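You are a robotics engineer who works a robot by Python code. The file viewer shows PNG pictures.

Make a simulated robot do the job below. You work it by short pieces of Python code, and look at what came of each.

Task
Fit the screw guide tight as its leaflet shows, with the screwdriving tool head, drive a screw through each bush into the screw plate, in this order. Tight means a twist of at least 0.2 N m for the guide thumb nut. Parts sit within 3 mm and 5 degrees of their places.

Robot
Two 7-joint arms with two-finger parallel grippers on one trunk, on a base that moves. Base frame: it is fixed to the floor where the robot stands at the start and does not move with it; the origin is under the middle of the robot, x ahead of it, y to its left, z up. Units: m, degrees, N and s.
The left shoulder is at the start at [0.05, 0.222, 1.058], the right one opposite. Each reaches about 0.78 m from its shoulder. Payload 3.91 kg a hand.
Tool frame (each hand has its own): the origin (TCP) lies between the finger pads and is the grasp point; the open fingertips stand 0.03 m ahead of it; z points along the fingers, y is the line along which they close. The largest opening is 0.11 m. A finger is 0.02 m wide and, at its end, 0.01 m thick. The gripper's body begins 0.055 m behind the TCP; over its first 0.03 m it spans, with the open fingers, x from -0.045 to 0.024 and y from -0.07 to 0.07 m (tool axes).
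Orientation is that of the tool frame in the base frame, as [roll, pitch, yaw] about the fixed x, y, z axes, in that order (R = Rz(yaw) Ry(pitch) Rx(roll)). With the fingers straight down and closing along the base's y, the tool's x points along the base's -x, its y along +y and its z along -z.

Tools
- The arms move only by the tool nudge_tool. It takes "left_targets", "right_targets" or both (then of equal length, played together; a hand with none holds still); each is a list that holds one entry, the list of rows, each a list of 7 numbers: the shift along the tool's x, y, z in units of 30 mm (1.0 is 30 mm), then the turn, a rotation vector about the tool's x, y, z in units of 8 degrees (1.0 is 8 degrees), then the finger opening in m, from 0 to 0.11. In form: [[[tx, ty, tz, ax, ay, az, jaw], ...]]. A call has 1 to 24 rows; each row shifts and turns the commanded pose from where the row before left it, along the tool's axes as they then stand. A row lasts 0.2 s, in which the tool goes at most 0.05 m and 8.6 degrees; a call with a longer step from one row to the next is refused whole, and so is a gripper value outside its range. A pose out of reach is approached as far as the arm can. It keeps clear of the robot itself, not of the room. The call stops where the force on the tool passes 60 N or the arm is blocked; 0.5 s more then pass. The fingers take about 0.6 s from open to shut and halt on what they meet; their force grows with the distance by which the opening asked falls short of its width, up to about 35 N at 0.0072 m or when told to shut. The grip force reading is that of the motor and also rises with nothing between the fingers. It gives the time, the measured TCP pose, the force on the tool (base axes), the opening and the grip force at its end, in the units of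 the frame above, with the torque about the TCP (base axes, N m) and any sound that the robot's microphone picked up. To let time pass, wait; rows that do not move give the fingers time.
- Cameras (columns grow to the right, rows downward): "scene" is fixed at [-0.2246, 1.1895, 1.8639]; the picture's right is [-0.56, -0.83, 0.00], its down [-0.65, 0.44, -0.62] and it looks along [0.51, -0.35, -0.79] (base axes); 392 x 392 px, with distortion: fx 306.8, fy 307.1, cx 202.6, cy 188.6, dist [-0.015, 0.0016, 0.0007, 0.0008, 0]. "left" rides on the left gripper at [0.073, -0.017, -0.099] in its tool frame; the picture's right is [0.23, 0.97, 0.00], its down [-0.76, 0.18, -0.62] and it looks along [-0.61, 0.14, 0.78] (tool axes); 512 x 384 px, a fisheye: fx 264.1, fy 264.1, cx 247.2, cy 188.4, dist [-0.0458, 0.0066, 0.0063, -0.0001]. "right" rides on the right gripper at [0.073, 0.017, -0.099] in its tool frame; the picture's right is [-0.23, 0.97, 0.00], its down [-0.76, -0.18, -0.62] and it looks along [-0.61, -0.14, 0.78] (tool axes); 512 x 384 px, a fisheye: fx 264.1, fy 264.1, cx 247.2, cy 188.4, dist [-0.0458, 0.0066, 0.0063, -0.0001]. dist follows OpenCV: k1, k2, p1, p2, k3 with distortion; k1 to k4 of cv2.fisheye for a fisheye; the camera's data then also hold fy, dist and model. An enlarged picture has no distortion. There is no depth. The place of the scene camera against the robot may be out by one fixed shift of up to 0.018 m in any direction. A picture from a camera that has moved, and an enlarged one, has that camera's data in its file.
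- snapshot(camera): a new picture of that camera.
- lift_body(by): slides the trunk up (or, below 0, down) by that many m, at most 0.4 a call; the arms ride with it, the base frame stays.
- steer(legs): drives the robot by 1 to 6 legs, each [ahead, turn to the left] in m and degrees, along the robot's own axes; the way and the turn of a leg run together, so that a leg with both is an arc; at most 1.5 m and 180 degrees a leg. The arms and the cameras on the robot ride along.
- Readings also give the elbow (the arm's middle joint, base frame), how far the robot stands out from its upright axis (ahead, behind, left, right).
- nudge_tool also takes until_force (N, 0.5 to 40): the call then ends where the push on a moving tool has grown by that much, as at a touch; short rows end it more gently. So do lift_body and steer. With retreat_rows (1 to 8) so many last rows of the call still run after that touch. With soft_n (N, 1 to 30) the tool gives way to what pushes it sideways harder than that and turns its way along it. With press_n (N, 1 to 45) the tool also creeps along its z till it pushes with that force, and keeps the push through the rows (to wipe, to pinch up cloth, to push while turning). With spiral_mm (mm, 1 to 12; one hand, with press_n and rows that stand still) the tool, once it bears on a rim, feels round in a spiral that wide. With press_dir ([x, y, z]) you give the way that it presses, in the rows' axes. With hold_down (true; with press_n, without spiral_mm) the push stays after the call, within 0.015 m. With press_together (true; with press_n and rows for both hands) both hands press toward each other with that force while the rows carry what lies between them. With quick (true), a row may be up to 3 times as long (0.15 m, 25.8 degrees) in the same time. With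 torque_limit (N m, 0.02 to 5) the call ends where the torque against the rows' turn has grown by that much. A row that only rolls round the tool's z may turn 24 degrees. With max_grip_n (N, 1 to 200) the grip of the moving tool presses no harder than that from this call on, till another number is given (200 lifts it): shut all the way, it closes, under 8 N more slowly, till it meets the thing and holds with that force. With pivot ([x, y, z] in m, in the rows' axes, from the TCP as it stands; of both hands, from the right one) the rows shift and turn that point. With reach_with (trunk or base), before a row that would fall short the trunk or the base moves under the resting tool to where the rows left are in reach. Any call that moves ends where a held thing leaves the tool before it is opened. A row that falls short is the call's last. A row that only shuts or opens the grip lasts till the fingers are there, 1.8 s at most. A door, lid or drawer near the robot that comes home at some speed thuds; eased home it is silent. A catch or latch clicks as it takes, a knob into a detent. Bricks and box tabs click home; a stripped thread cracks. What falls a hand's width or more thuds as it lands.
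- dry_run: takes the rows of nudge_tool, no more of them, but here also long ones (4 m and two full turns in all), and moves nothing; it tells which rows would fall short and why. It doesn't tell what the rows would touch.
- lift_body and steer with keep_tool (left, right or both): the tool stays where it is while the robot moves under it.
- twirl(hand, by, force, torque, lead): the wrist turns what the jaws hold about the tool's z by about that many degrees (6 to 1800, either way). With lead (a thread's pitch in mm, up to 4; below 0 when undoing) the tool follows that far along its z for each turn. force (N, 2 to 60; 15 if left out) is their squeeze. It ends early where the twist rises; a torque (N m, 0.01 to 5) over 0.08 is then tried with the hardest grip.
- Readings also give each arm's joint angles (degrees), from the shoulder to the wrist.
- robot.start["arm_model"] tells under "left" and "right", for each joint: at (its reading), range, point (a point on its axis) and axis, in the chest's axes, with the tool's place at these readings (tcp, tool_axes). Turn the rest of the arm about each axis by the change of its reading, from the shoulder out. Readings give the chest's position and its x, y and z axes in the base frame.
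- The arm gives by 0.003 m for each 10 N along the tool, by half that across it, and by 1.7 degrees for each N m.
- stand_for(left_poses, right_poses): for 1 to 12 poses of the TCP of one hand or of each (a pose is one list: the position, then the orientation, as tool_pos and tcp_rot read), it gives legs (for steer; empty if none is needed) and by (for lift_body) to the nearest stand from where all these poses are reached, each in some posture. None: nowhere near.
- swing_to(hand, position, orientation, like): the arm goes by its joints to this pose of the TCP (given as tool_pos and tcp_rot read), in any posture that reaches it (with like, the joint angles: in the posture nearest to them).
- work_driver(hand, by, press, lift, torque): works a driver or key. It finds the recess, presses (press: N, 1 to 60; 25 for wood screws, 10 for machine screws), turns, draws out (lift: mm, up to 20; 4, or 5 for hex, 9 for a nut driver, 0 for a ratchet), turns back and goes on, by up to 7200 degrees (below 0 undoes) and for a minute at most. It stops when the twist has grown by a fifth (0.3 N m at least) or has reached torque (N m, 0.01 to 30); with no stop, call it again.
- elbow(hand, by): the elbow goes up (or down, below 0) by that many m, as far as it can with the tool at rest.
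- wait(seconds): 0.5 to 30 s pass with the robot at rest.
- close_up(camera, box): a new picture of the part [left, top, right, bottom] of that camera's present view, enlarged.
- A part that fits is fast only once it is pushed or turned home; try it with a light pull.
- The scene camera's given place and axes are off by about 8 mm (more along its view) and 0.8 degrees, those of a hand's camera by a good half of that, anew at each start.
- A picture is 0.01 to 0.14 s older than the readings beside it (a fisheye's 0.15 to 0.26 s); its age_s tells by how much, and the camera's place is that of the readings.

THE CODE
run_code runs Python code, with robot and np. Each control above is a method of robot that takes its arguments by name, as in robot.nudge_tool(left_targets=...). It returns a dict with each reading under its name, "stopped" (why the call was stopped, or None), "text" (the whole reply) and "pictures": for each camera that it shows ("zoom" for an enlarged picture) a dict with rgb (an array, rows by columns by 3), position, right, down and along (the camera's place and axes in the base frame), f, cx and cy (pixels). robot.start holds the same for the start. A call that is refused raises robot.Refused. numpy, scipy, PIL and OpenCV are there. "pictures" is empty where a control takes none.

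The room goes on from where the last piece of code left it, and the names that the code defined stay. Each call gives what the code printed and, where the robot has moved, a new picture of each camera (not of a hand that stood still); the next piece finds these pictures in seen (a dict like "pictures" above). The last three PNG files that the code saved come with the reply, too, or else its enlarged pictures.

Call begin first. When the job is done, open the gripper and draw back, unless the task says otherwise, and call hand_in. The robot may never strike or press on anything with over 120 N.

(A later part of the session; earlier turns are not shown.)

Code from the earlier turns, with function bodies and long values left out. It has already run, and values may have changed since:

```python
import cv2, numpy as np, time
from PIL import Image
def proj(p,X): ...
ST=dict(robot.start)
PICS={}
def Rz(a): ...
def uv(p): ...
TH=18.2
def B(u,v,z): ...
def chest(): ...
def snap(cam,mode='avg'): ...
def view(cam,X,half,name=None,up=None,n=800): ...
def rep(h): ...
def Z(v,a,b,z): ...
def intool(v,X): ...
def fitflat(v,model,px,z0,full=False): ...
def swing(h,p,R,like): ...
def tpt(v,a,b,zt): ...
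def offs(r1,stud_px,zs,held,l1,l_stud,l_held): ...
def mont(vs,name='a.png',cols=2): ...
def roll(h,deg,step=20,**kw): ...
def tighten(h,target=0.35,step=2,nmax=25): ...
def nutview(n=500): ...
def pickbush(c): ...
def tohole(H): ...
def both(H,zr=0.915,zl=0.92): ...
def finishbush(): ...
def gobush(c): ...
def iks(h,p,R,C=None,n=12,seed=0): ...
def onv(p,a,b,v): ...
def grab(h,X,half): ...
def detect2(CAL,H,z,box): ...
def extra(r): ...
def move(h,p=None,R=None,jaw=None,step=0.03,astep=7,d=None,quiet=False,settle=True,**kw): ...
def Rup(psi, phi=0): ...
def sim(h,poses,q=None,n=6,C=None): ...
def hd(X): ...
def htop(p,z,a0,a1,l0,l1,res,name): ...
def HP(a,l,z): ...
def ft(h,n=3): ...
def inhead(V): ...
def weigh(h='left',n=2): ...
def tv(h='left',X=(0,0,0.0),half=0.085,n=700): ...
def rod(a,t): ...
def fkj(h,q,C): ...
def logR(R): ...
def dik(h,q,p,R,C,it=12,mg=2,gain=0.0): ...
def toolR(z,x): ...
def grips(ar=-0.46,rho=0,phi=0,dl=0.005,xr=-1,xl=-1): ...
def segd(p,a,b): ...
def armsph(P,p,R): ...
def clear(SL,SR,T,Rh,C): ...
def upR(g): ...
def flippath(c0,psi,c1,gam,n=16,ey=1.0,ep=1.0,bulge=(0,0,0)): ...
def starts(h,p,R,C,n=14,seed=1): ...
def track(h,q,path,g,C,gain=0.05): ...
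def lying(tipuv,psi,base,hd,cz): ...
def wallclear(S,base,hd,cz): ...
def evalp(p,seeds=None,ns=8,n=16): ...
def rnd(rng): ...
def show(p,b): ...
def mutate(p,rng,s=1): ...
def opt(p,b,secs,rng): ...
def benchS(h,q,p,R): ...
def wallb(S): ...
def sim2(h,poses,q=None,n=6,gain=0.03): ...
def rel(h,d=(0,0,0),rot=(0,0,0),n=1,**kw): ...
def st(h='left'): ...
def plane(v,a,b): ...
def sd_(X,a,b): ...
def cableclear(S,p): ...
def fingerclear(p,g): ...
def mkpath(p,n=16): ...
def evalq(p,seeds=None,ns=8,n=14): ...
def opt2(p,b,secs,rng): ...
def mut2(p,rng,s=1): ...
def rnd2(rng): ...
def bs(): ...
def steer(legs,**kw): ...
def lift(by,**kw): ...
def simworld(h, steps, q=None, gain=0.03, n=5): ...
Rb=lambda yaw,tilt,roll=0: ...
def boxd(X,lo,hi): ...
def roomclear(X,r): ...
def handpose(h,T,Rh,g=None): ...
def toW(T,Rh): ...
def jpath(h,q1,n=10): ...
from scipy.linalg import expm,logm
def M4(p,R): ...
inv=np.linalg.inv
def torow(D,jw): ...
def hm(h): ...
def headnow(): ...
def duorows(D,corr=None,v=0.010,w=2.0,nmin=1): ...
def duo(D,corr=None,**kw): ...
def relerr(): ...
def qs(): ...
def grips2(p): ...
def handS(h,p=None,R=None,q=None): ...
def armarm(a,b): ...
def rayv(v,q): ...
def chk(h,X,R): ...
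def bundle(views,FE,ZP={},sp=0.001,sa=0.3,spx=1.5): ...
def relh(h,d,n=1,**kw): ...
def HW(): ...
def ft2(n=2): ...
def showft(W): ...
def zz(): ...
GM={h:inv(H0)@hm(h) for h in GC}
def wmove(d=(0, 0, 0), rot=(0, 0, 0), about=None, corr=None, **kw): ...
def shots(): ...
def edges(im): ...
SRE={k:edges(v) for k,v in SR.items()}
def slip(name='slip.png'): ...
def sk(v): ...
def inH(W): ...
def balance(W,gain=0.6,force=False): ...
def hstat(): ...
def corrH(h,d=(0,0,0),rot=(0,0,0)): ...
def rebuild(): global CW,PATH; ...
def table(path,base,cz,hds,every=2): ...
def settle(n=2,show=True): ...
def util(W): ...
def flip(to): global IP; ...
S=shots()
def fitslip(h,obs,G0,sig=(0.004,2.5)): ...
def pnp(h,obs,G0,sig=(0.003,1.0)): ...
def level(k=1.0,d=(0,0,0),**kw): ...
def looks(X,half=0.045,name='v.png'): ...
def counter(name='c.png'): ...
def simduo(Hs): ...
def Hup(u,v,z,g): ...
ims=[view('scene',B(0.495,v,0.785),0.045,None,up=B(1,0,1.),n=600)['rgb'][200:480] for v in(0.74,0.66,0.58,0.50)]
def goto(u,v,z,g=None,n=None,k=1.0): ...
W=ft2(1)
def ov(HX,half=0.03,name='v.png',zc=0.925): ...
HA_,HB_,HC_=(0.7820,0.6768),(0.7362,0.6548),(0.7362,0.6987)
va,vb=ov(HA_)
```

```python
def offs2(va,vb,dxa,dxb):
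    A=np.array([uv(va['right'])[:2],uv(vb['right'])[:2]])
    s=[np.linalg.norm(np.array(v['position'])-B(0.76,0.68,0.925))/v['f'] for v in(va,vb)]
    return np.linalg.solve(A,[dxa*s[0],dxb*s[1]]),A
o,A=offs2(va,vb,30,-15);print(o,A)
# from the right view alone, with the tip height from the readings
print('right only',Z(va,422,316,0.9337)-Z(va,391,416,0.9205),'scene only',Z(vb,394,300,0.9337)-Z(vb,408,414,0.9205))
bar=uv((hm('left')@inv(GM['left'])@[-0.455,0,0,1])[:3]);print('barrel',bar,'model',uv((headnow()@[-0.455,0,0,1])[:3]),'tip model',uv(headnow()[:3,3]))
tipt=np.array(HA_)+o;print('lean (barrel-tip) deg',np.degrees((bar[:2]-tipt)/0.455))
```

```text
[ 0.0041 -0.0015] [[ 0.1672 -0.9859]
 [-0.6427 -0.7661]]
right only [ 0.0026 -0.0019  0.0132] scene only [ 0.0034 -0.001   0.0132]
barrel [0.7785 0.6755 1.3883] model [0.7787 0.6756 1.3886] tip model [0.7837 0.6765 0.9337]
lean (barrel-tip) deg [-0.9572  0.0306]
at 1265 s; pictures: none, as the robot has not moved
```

```python
wmove((-0.003,0.0017,0),(0,0.8,0),about=(0,0,0),v=0.003,w=0.4);W=ft2(1);showft(W);hstat()
va,vb=ov(HA_)
bar=uv((hm('left')@inv(GM['left'])@[-0.455,0,0,1])[:3]);print('barrel',bar)
vv=view('scene',B(0.78,0.677,1.25),0.42,None,n=1200,up=np.array([0,0,1.]));im=vv['rgb'].copy()
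for X in [(0.782,0.677),(0.528,0.041),(0.97,0.041)]:
    for z in np.arange(0.82,1.6,0.04):
        q=proj(vv,[B(*X,z)])[0];cv2.circle(im,(int(q[0]),int(q[1])),2,(0,255,0),-1)
Image.fromarray(im).save('v1.png')
```

```text
L F[15.2  2.6 -1.2] M[ 0.01 -0.14  0.01] w0.0401  R F[18.8 -2.8  1.5] M[0.09 0.27 0.1 ] w0.0488 sum [ -0.1  -0.2 -34. ]
  tip [0.7834 0.6773 0.9331] pitch 90.0 yaw -116.1 lz 0.3 cz 1.204 L[ 133    2 -118   46 -104   87 -106] R[  76    3  -79   71 -105   32   -3] [-1.1  1.6  3.4] [-0.6 -1.3 -1.8]
barrel [0.7814 0.6777 1.3887]
at 1267 s; pictures: scene, left, v.png, v1.png
```

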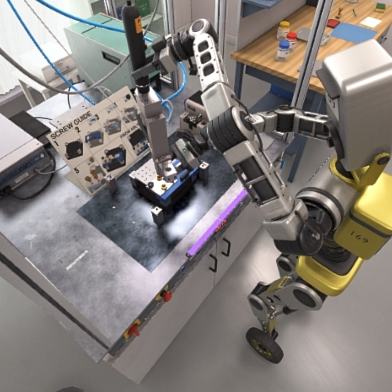

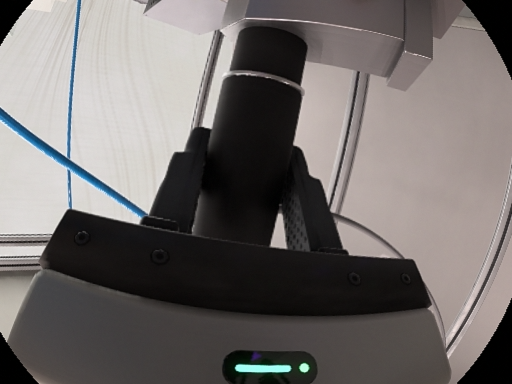

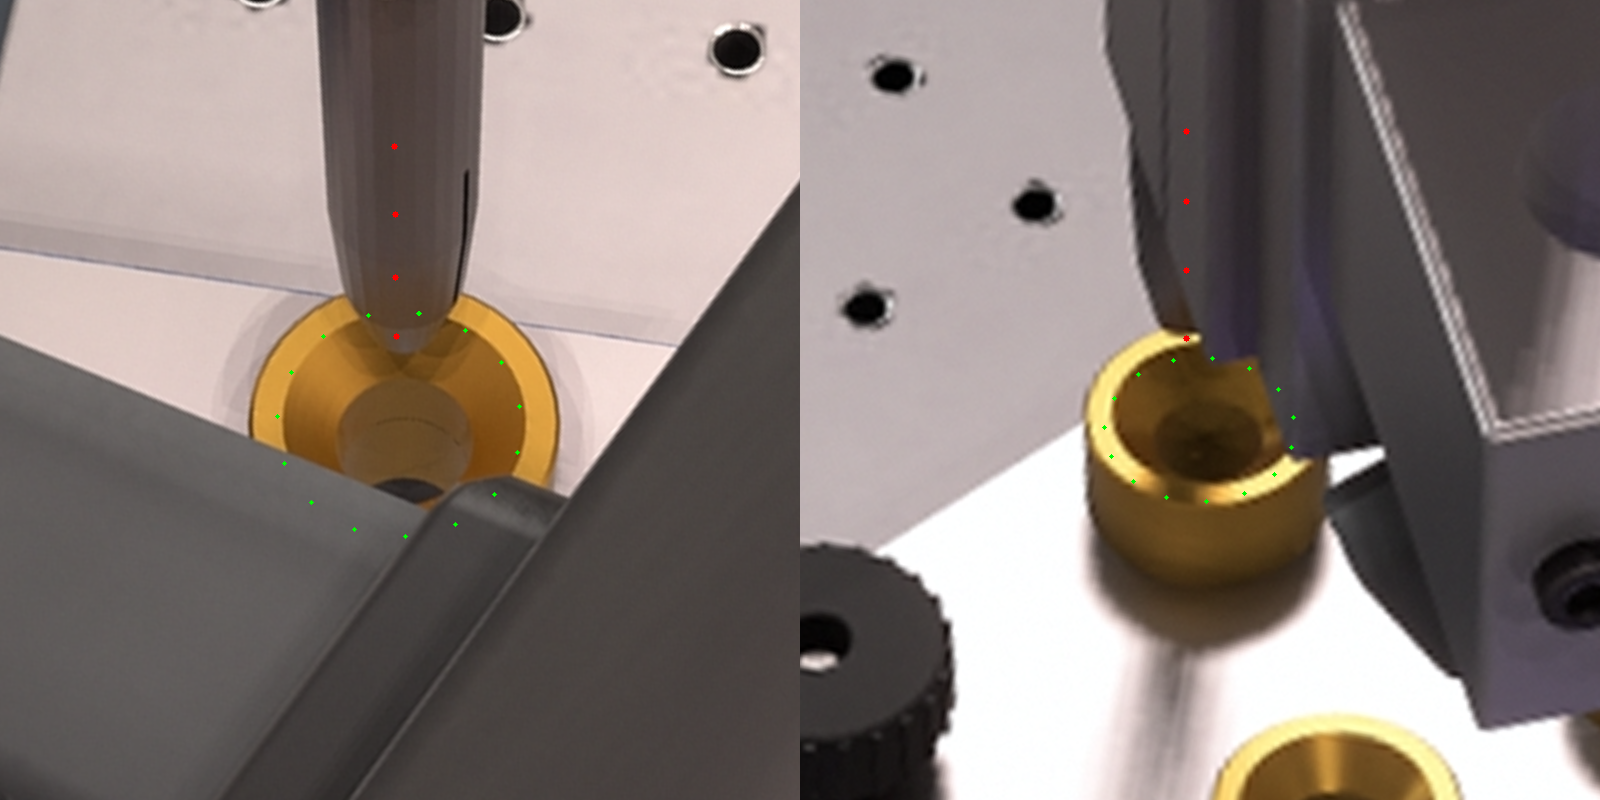

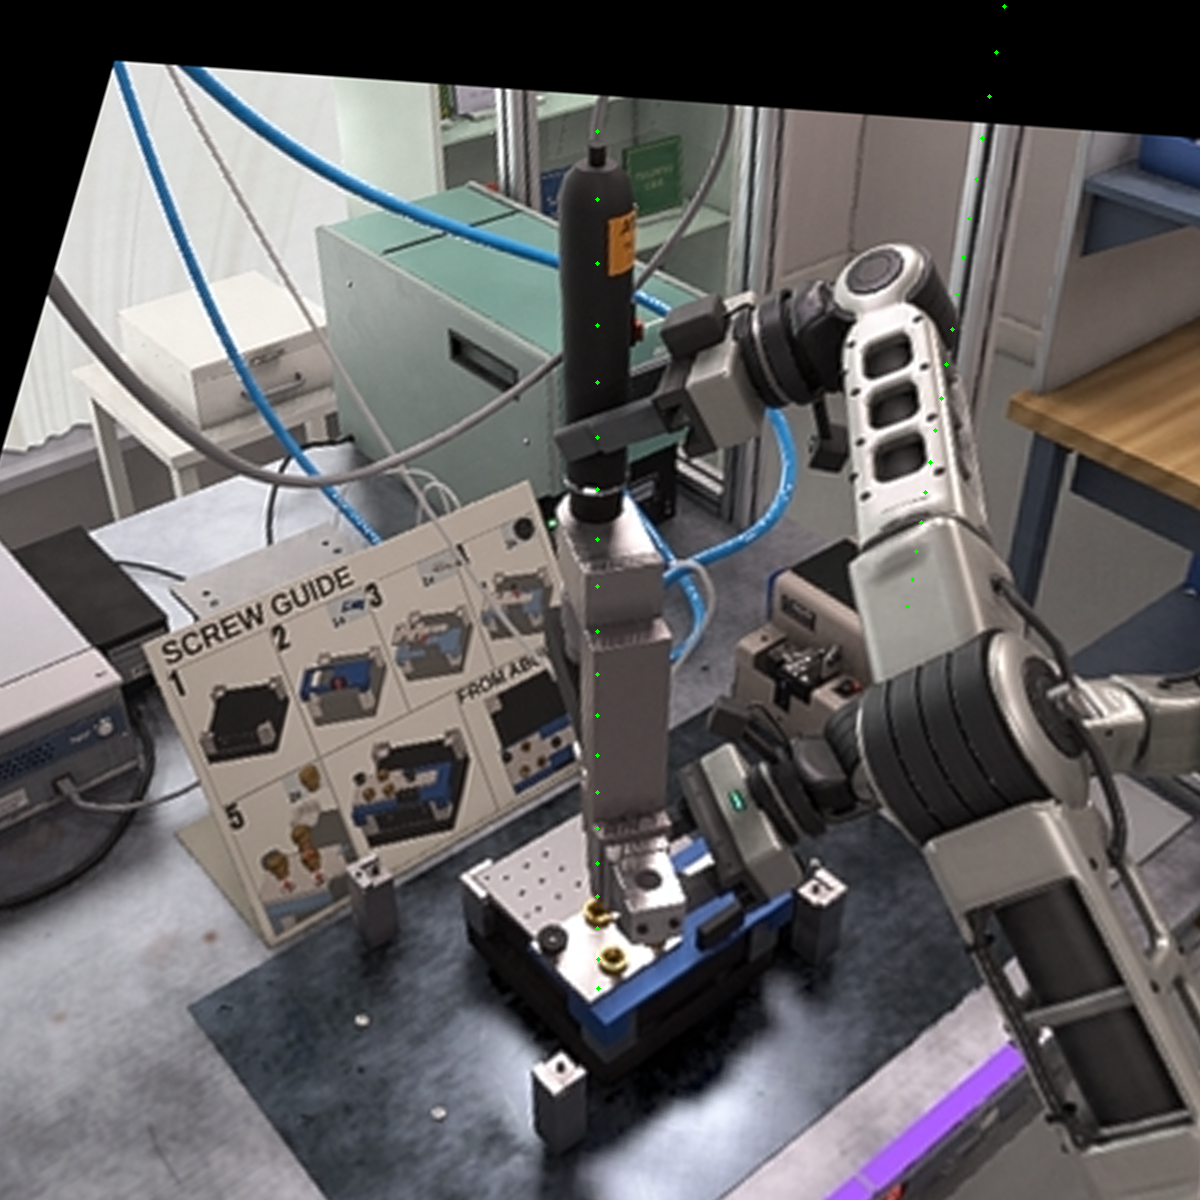

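```python
wmove((-0.0028,-0.0004,-0.006),v=0.002);W=ft2(1);showft(W);hstat()
va,vb=ov(HA_)
```

```text
L F[15.9  2.6 -0.9] M[-0.03 -0.16  0.03] w0.0401  R F[19.2 -3.4  0.3] M[0.03 0.14 0.12] w0.0488 sum [ -0.3   0.7 -35.1]
  tip [0.7792 0.6761 0.9275] pitch 89.8 yaw -116.0 lz 0.2 cz 1.204 L[ 133    3 -118   50 -104   88 -104] R[  75    3  -80   72 -106   32   -1] [1.6 1.1 2.5] [-0.6 -1.2 -1.7]
at 1269 s; pictures: scene, right, left, v.png
```

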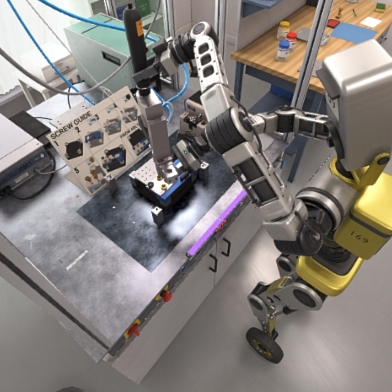

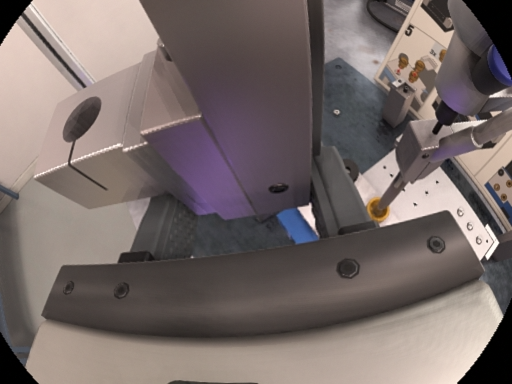

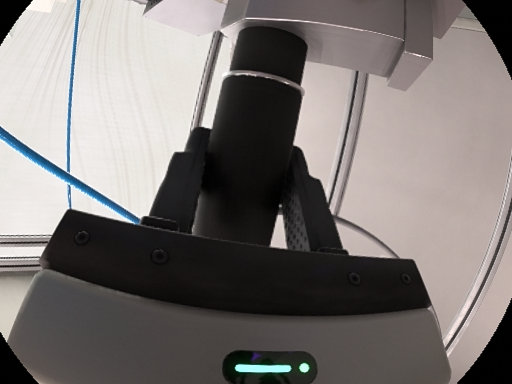

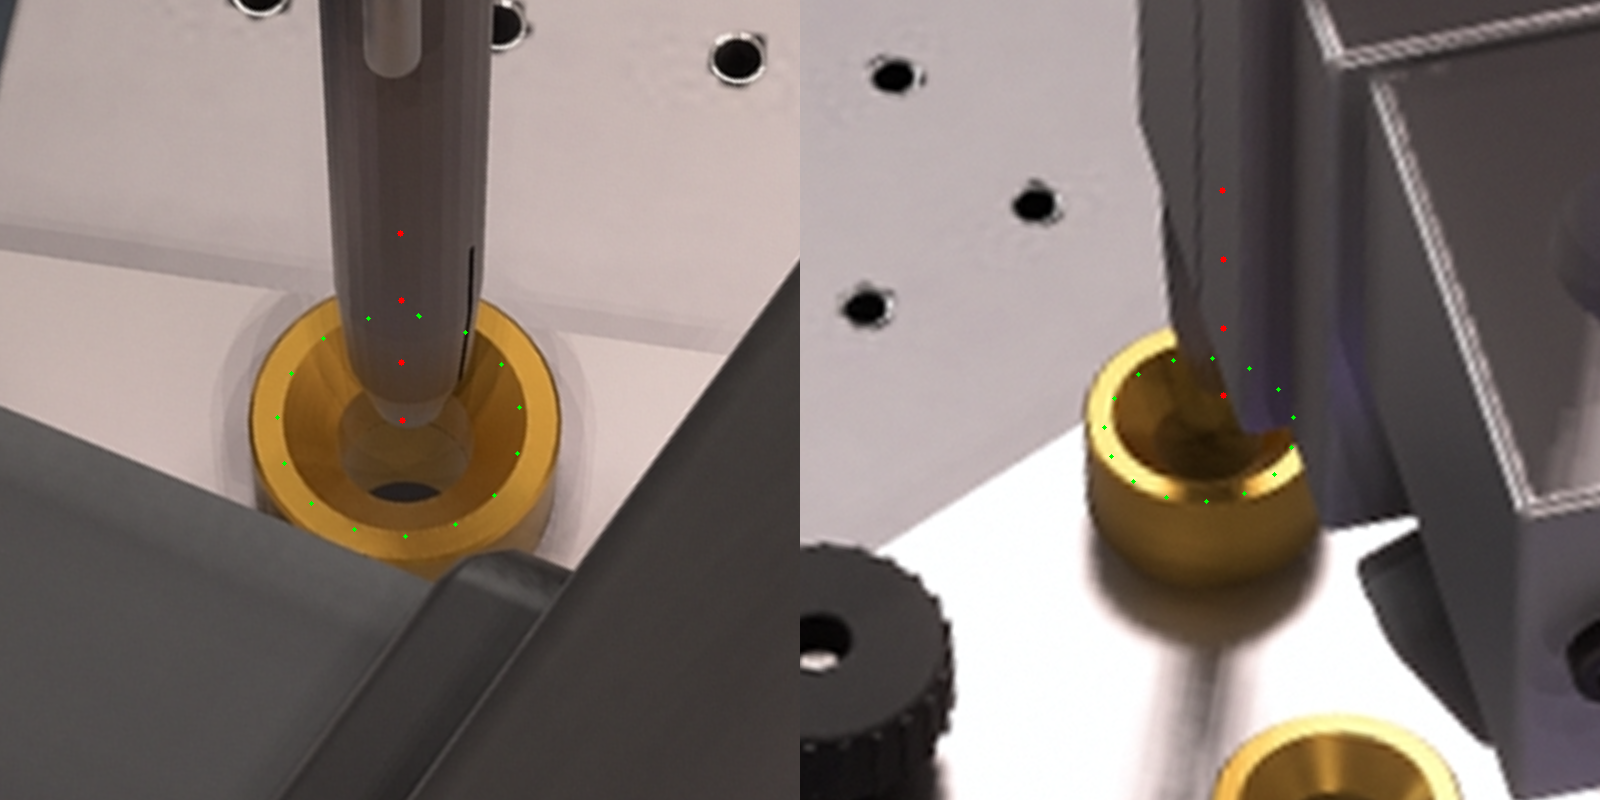

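```python
def netw(W):
    H=headnow();t=H[:3,3];F=W['left'][:3]+W['right'][:3]
    M=sum(W[h][3:]+np.cross((H@GM[h])[:3,3]-t,W[h][:3]) for h in W);return np.concatenate([Rz(-TH)@F,Rz(-TH)@M])
N0=netw(ft2(4));print(N0.round(2))
def lamp():
    p=snap('scene');q=proj(p,[B(0.515,0.72,0.803),B(0.515,0.53,0.803)]);return [p['rgb'][int(round(y)),int(round(x))].tolist() for x,y in q]
def down(dz,show=True):
    r=lift(dz);W=ft2(1);c=netw(W)-N0
    if show: print('z %.4f'%headnow()[2,3],'cz %.4f'%ST['chest position'][2],'F',c[:3].round(1),'M',c[3:].round(2),'La %.1f Ra %.1f'%(inH(W)['left'][0],inH(W)['right'][0]),lamp()[0],extra(ST_r) if False else '')
    return c
for i in range(11):
    c=down(-0.003)
    if np.abs(c[:2]).max()>3 or c[2]>3: break
va,vb=ov(HA_)
```

```text
[ -0.32   0.19 -34.95  -0.55  -1.24   0.03]
z 0.9247 cz 1.2010 F [0.2 0.4 0.2] M [-0.22  0.07 -0.05] La 15.9 Ra 18.8 [200, 126, 252] 
z 0.9215 cz 1.1968 F [ 0.1  0.3 -0.2] M [0.02 0.12 0.02] La 15.8 Ra 19.4 [201, 128, 253] 
z 0.9174 cz 1.1968 F [-0.5 -0.   0.8] M [-0.04 -0.01  0.04] La 15.4 Ra 18.8 [199, 126, 251] 
z 0.9147 cz 1.1919 F [-0.3  0.1  0.8] M [-0.    0.03  0.03] La 15.4 Ra 18.8 [200, 126, 252] 
z 0.9126 cz 1.1891 F [ 0.2 -0.3  0.2] M [0.08 0.09 0.04] La 15.3 Ra 19.5 [199, 127, 253] 
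z 0.9094 cz 1.1851 F [0.1 0.4 0.4] M [-0.12 -0.    0.02] La 15.1 Ra 19.4 [199, 125, 252] 
z 0.9073 cz 1.1851 F [0.9 0.7 0.9] M [-0.15  0.13 -0.03] La 14.9 Ra 19.2 [198, 126, 252] 
z 0.9040 cz 1.1805 F [1.5 0.8 1.8] M [-0.1   0.21  0.01] La 14.4 Ra 18.7 [198, 124, 252] 
z 0.9010 cz 1.1757 F [1.5 0.5 2.9] M [0.   0.14 0.12] La 13.7 Ra 18.3 [198, 125, 252] 
z 0.8984 cz 1.1739 F [1.8 1.1 4.5] M [-0.14  0.19  0.12] La 11.8 Ra 18.7 [199, 125, 253]
at 1285 s; pictures: scene, right, left, v.png
```

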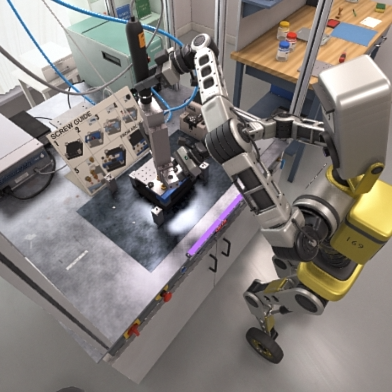

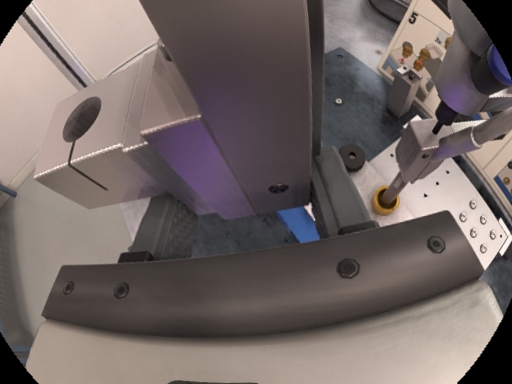

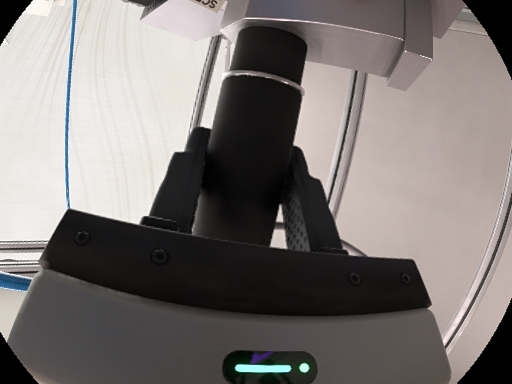

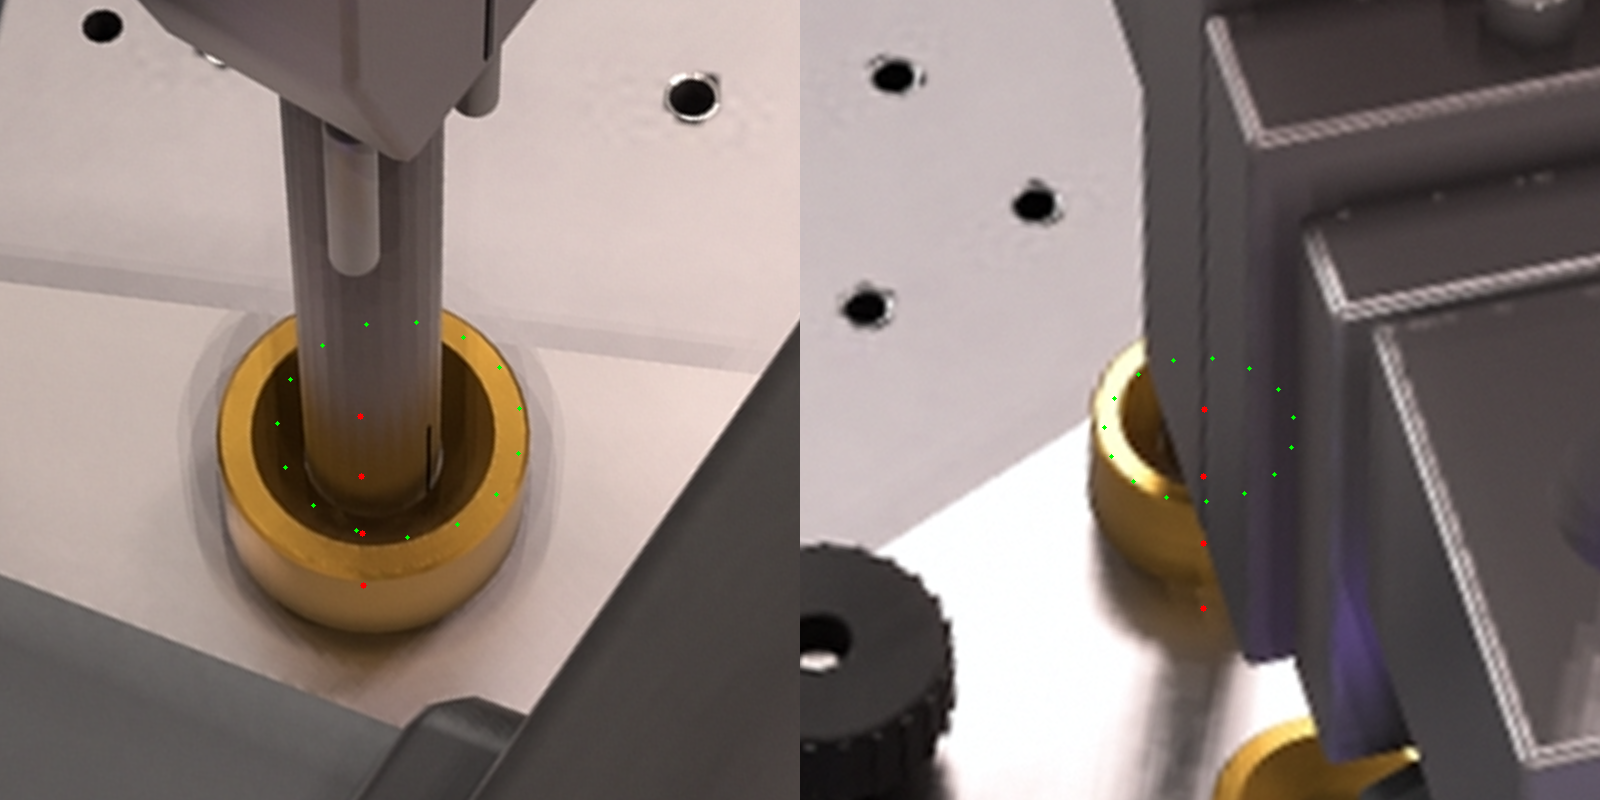

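```python
def cw(tag=''):
    W=ft2(1);c=netw(W)-N0;print(tag,'z %.4f'%headnow()[2,3],'F',c[:3].round(1),'M',c[3:].round(2),'La %.1f Ra %.1f'%(inH(W)['left'][0],inH(W)['right'][0]),lamp()[0]);return c
wmove((0.001,0.0006,0),v=0.002);c=cw('shift')
for i in range(7):
    c=down(-0.002)
    if np.abs(c[:2]).max()>4 or c[2]>8: break
va,vb=ov(HA_);counter();
```

```text
shift z 0.8984 F [0.7 0.7 4.3] M [-0.26 -0.14  0.11] La 12.0 Ra 18.7 [199, 125, 252]
z 0.8969 cz 1.1739 F [1.3 0.9 4.6] M [-0.21 -0.12  0.14] La 11.6 Ra 18.7 [200, 126, 253] 
z 0.8952 cz 1.1701 F [1.6 1.4 6.3] M [-0.36 -0.07  0.17] La 10.3 Ra 18.4 [200, 126, 253] 
z 0.8950 cz 1.1702 F [ 2.9  1.7 14.1] M [-0.34  1.42  0.09] La 5.5 Ra 15.3 [200, 125, 252]
at 1290 s; pictures: scene, right, left, v.png, c.png
```

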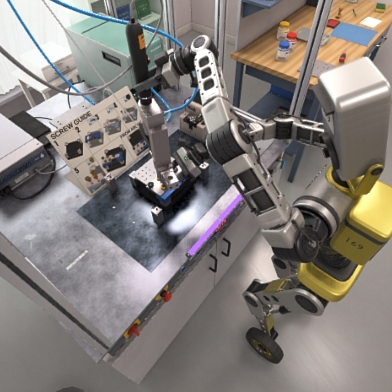

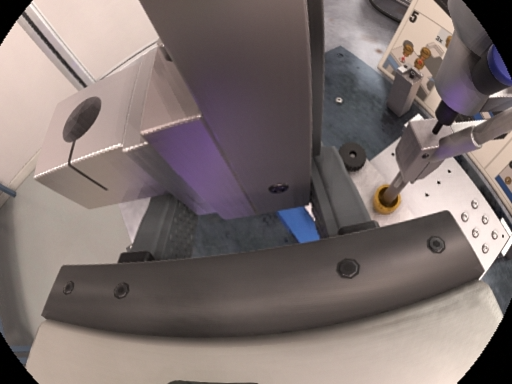

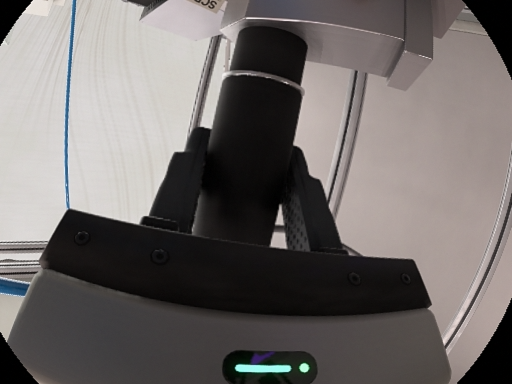

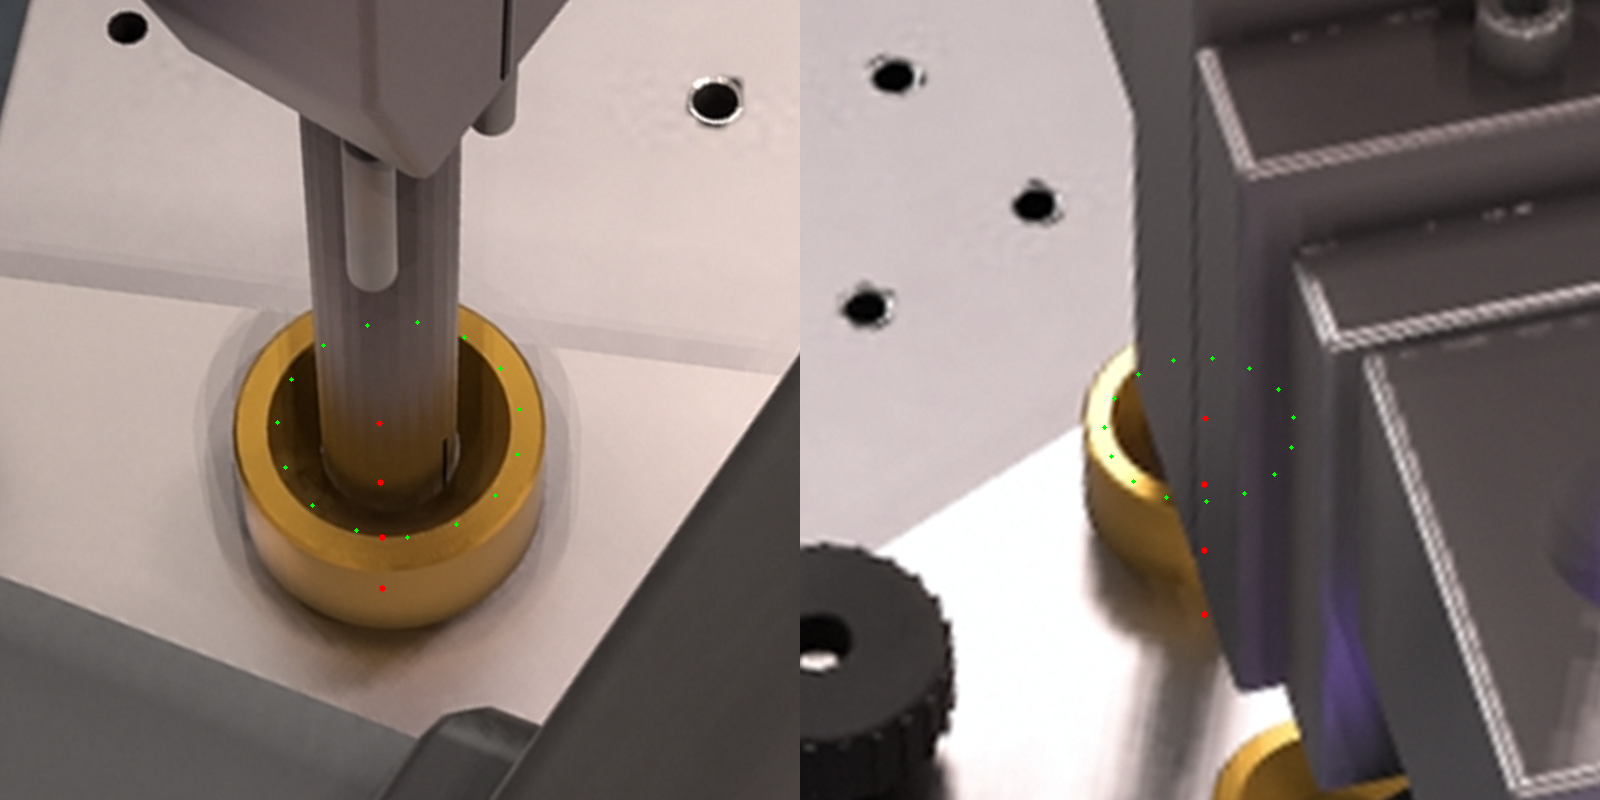

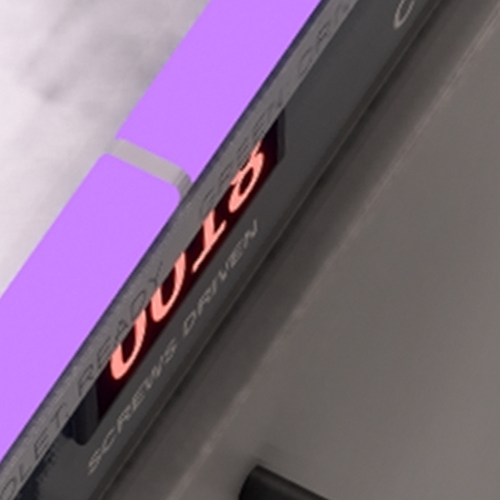

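```python
for i in range(3):
    W=ft2(2);c=netw(W)-N0;print(c.round(2));showft(W)
hstat();print(lamp())
snap('scene');v1=view('scene',B(0.76,0.68,0.93),0.16,'v1.png',n=1000)
snap('right','tool');v2=view('right',B(0.79,0.68,0.92),0.1,'v2.png',n=1000)
```

```text
[ 2.51  1.49 13.6  -0.38  1.15  0.18]
L F[ 5.5  3.5 -1.9] M[-0.16 -0.18 -0.01] w0.0401  R F[15.9 -2.4 -0.5] M[-0.12  0.08  0.21] w0.0488 sum [  2.2   1.7 -21.3]
[ 2.02  1.6  13.35 -0.39  1.08  0.12]
L F[ 5.6  3.5 -1.9] M[-0.15 -0.18 -0.02] w0.0401  R F[16.  -2.9 -0.5] M[-0.07  0.08  0.2 ] w0.0488 sum [  1.7   1.8 -21.6]
[ 2.13  1.83 13.04 -0.42  1.05  0.1 ]
L F[ 5.8  3.5 -1.9] M[-0.15 -0.12  0.  ] w0.0401  R F[16.1 -2.9 -0.7] M[-0.07  0.05  0.19] w0.0488 sum [  1.8   2.  -21.9]
  tip [0.78   0.6779 0.8951] pitch 90.1 yaw -115.9 lz 0.4 cz 1.170 L[ 134    3 -118   50 -104   87 -104] R[  76    3  -80   72 -105   32   -2] [0.8 1.3 4.8] [-0.5 -1.  -1.7]
[[200, 126, 254], [199, 127, 249]]
at 1293 s; pictures: scene, v1.png, v2.png
```

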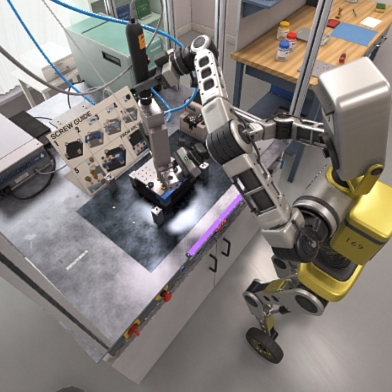

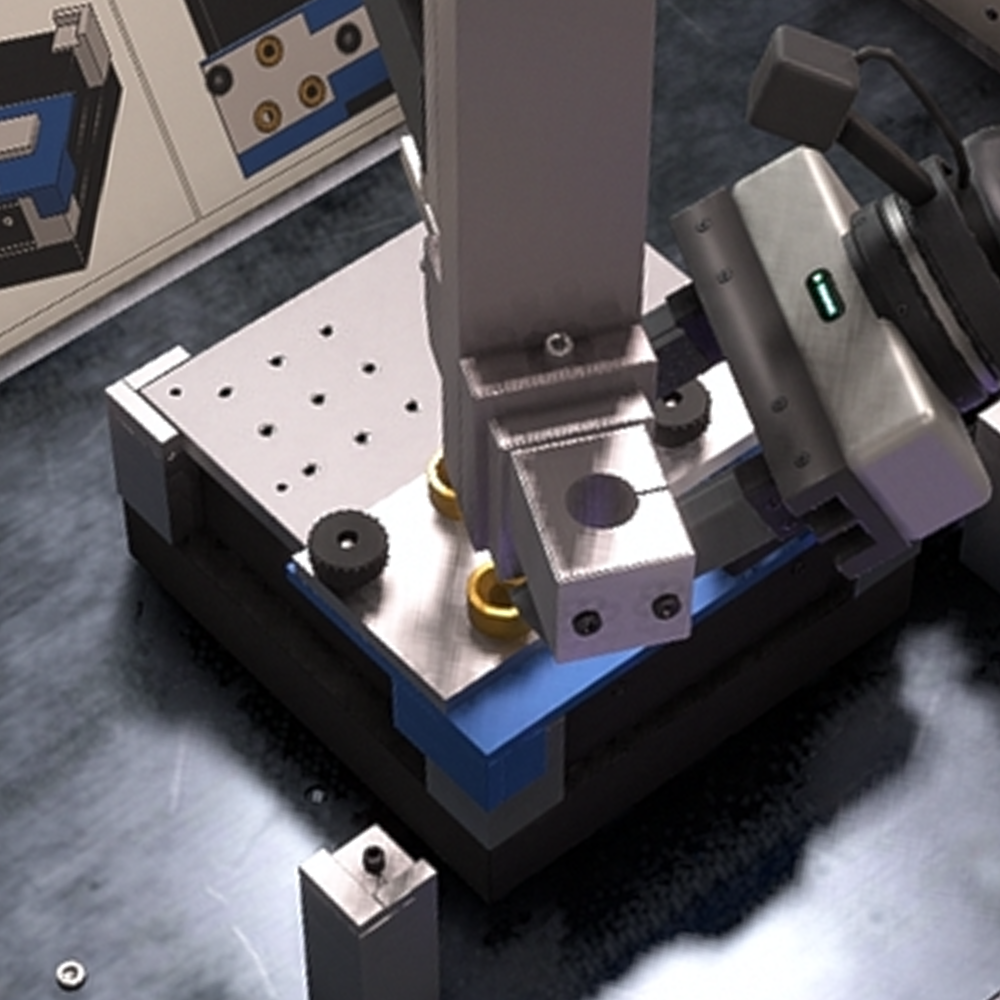

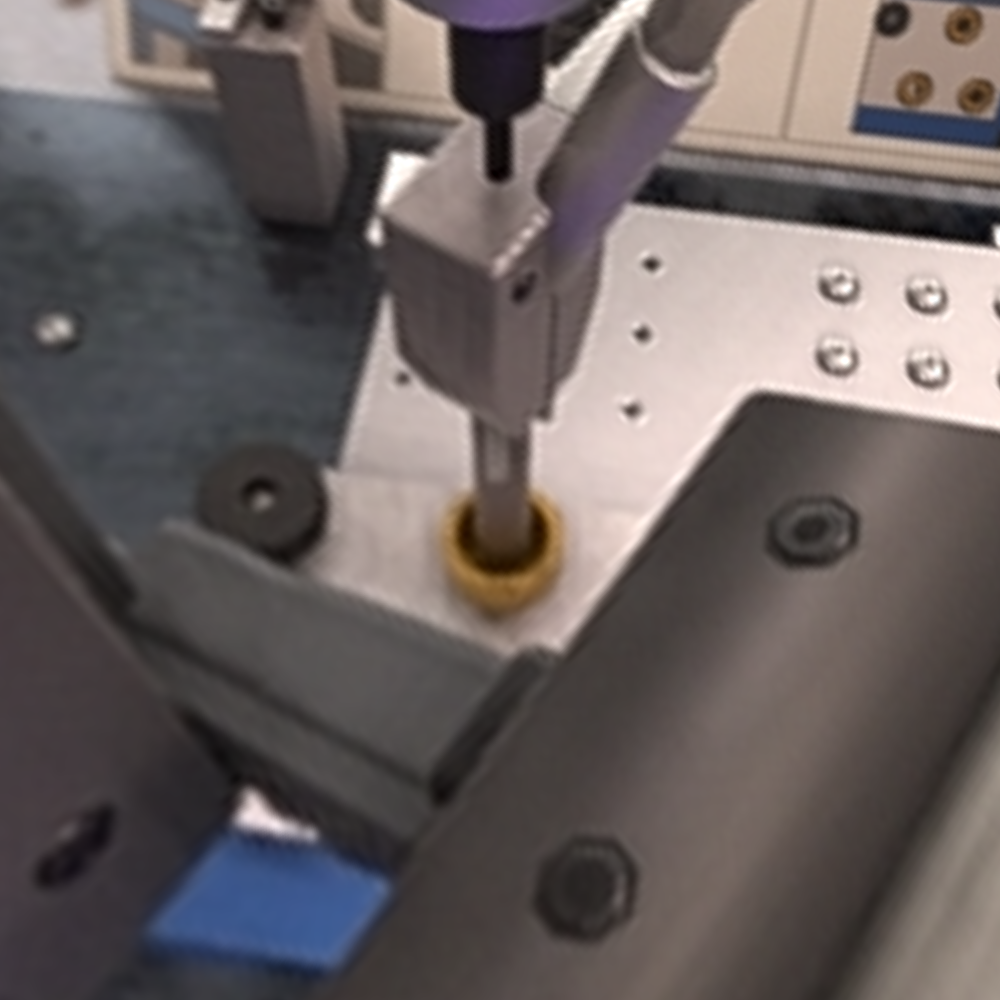

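```python
for i in range(3):
    k=np.clip(c[3:5]*0.25,-0.3,0.3)
    wmove((0,0,0),(k[0],k[1],0),about=(-0.012,0,0),v=0.001,w=0.2);c=cw('lean')
    if np.abs(c[3:5]).max()<0.3: break
W=ft2(2);showft(W);hstat()
```

```text
lean z 0.8924 F [1.2 0.8 6.5] M [-0.57 -0.19  0.17] La 9.6 Ra 18.8 [201, 126, 253]
lean z 0.8924 F [4.3 0.2 6.1] M [0.21 1.   0.08] La 9.8 Ra 19.0 [199, 125, 253]
lean z 0.8921 F [2.6 1.5 6.2] M [-0.65  0.01  0.1 ] La 12.3 Ra 16.5 [201, 126, 254]
L F[12.5  0.3 -1.1] M[-0.03 -0.15 -0.03] w0.0401  R F[16.4  1.5 -2.1] M[-0.26  0.01  0.23] w0.0488 sum [  2.8   2.  -28.9]
  tip [0.7784 0.6789 0.8921] pitch 89.7 yaw -116.0 lz -0.2 cz 1.170 L[ 133    3 -118   48 -103   87 -105] R[  76    3  -80   71 -105   32   -2] [-0.9  3.   4.8] [-0.6 -1.3 -1.9]
at 1298 s; pictures: scene, left
```

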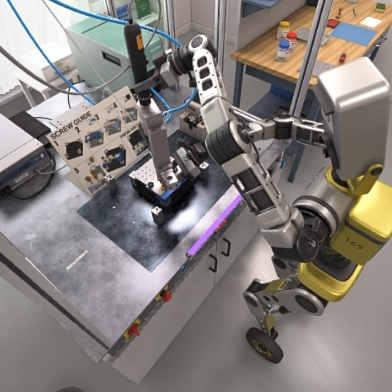

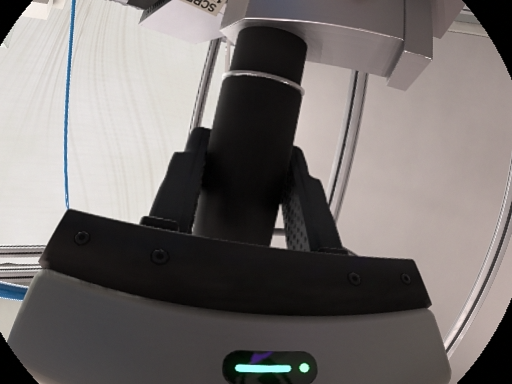

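```python
snap('scene');v1=view('scene',B(0.82,0.68,1.25),0.36,'v1.png',n=1200,up=np.array([0,0,1.]))
snap('left','tool');im=cv2.resize(PICS['left']['rgb'],None,fx=2,fy=2,interpolation=cv2.INTER_CUBIC);Image.fromarray(im).save('l.png')
```

```text
at 1298 s; pictures: v1.png, l.png
```

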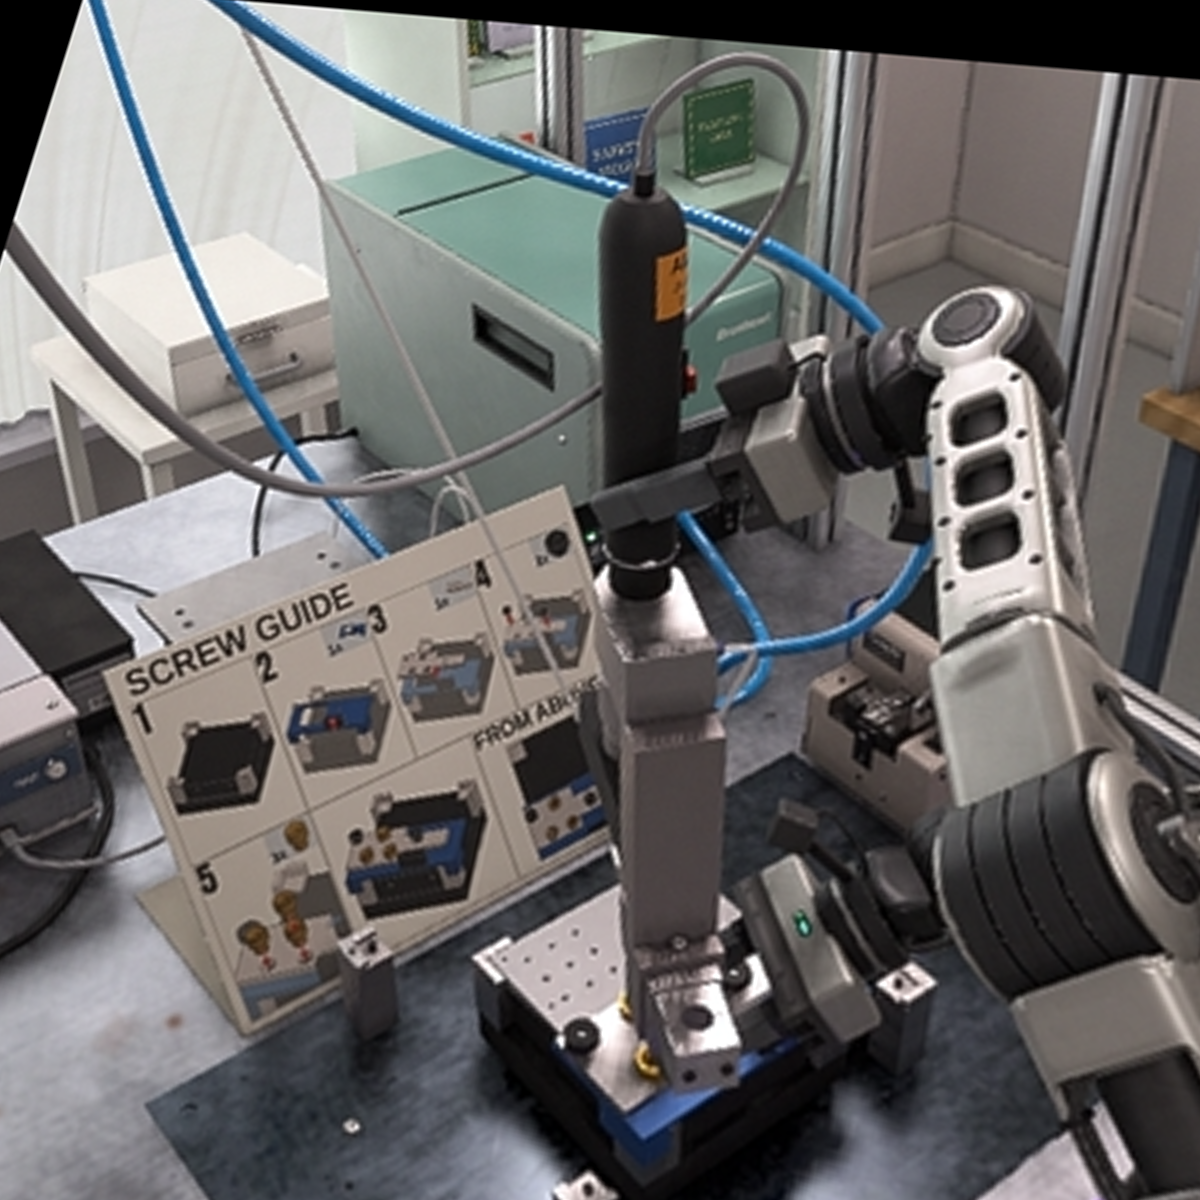

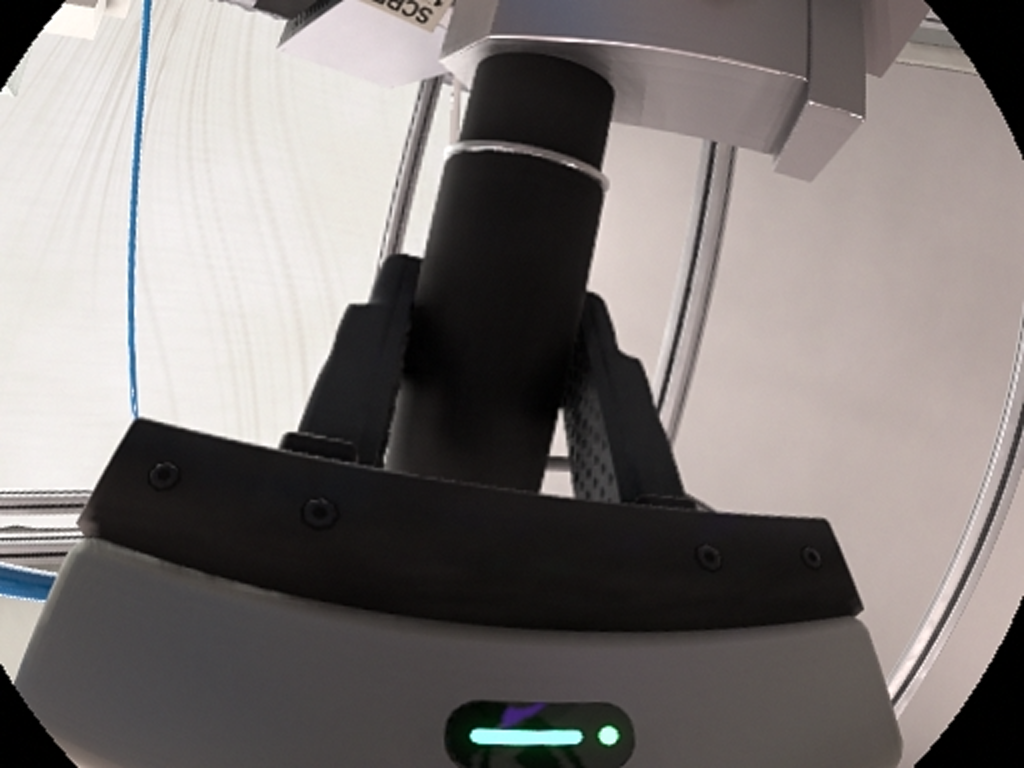

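```python
N00=N0.copy();N0=N00+np.array([1.9,1.3,6.0,-0.55,-0.1,0.15])
def green(l): return l[1]>l[0]
def press(steps,dz=-0.0015,fmax=24):
    for i in range(steps):
        r=lift(dz);c=cw('down');l=lamp()[0]
        if green(l): return True
        if np.abs(c[3:5]).max()>0.7:
            k=np.clip(c[3:5]*0.12,-0.2,0.2);wmove((0,0,0),(k[0],k[1],0),about=(-0.012,0,0),v=0.001,w=0.2);c=cw('lean')
            if green(lamp()[0]): return True
        if c[2]>fmax or np.abs(c[:2]).max()>8: break
    return False
g=press(5);print(g);counter();
```

```text
down z 0.8914 F [ 1.3 -0.6  1.1] M [0.1  0.15 0.04] La 10.3 Ra 17.6 [200, 126, 254]
down z 0.8912 F [-0.3 -1.1  5.7] M [ 0.1   0.66 -0.02] La 7.3 Ra 16.0 [199, 125, 252]
down z 0.8894 F [-0.8 -0.4  7.8] M [0.14 0.23 0.01] La 7.1 Ra 14.0 [200, 127, 254]
down z 0.8893 F [-0.6 -1.5 11.9] M [ 0.46  0.99 -0.03] La 4.3 Ra 12.7 [200, 126, 253]
lean z 0.8892 F [-2.9 -0.5 13.1] M [ 0.02 -0.76 -0.09] La 3.6 Ra 12.2 [199, 124, 252]
down z 0.8876 F [-1.4  0.2  9.7] M [-0.08 -0.47  0.06] La 4.7 Ra 14.6 [200, 126, 253]
False
at 1305 s; pictures: scene, right, left, c.png
```

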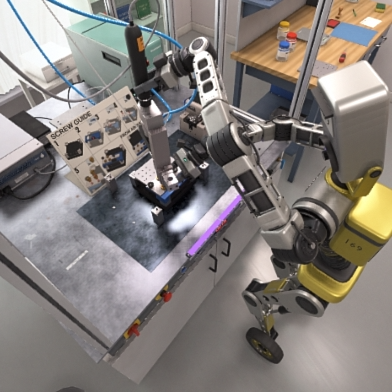

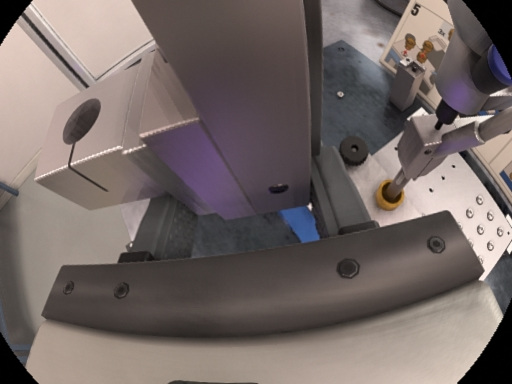

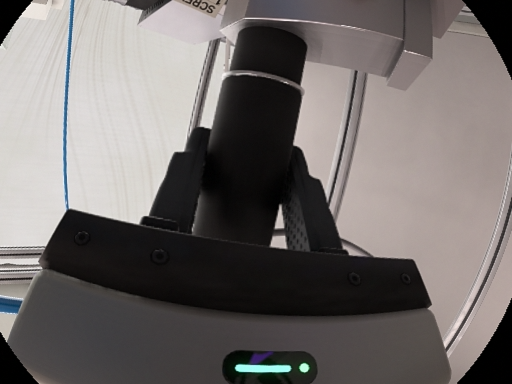

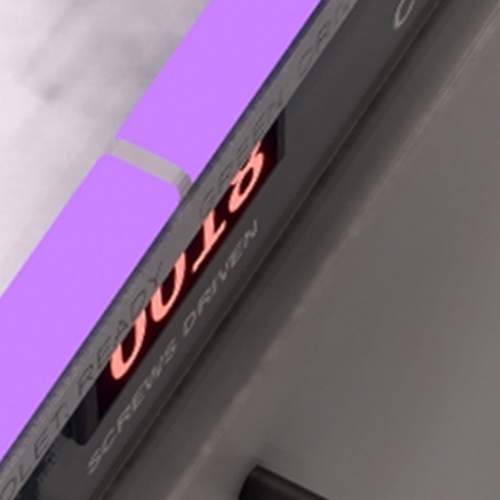

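```python
SRE0=SRE;SRE={k:edges(v) for k,v in S.items()};S_up=S
slip();va,vb=ov(HA_);W=ft2(2);showft(W);hstat()
```

```text
L F[ 5.9  2.  -0.3] M[-0.06 -0.14  0.17] w0.0401  R F[15.  -1.4 -0.5] M[-0.24  0.17  0.86] w0.0489 sum [  0.6   0.3 -20.9]
  tip [0.7788 0.6771 0.8876] pitch 89.4 yaw -115.8 lz -0.3 cz 1.160 L[ 133    2 -118   47 -104   87 -106] R[  76    3  -79   70 -104   33   -4] [-0.6  0.2  4.4] [-0.7 -0.9 -1.4]
at 1306 s; pictures: scene, slip.png, v.png
```

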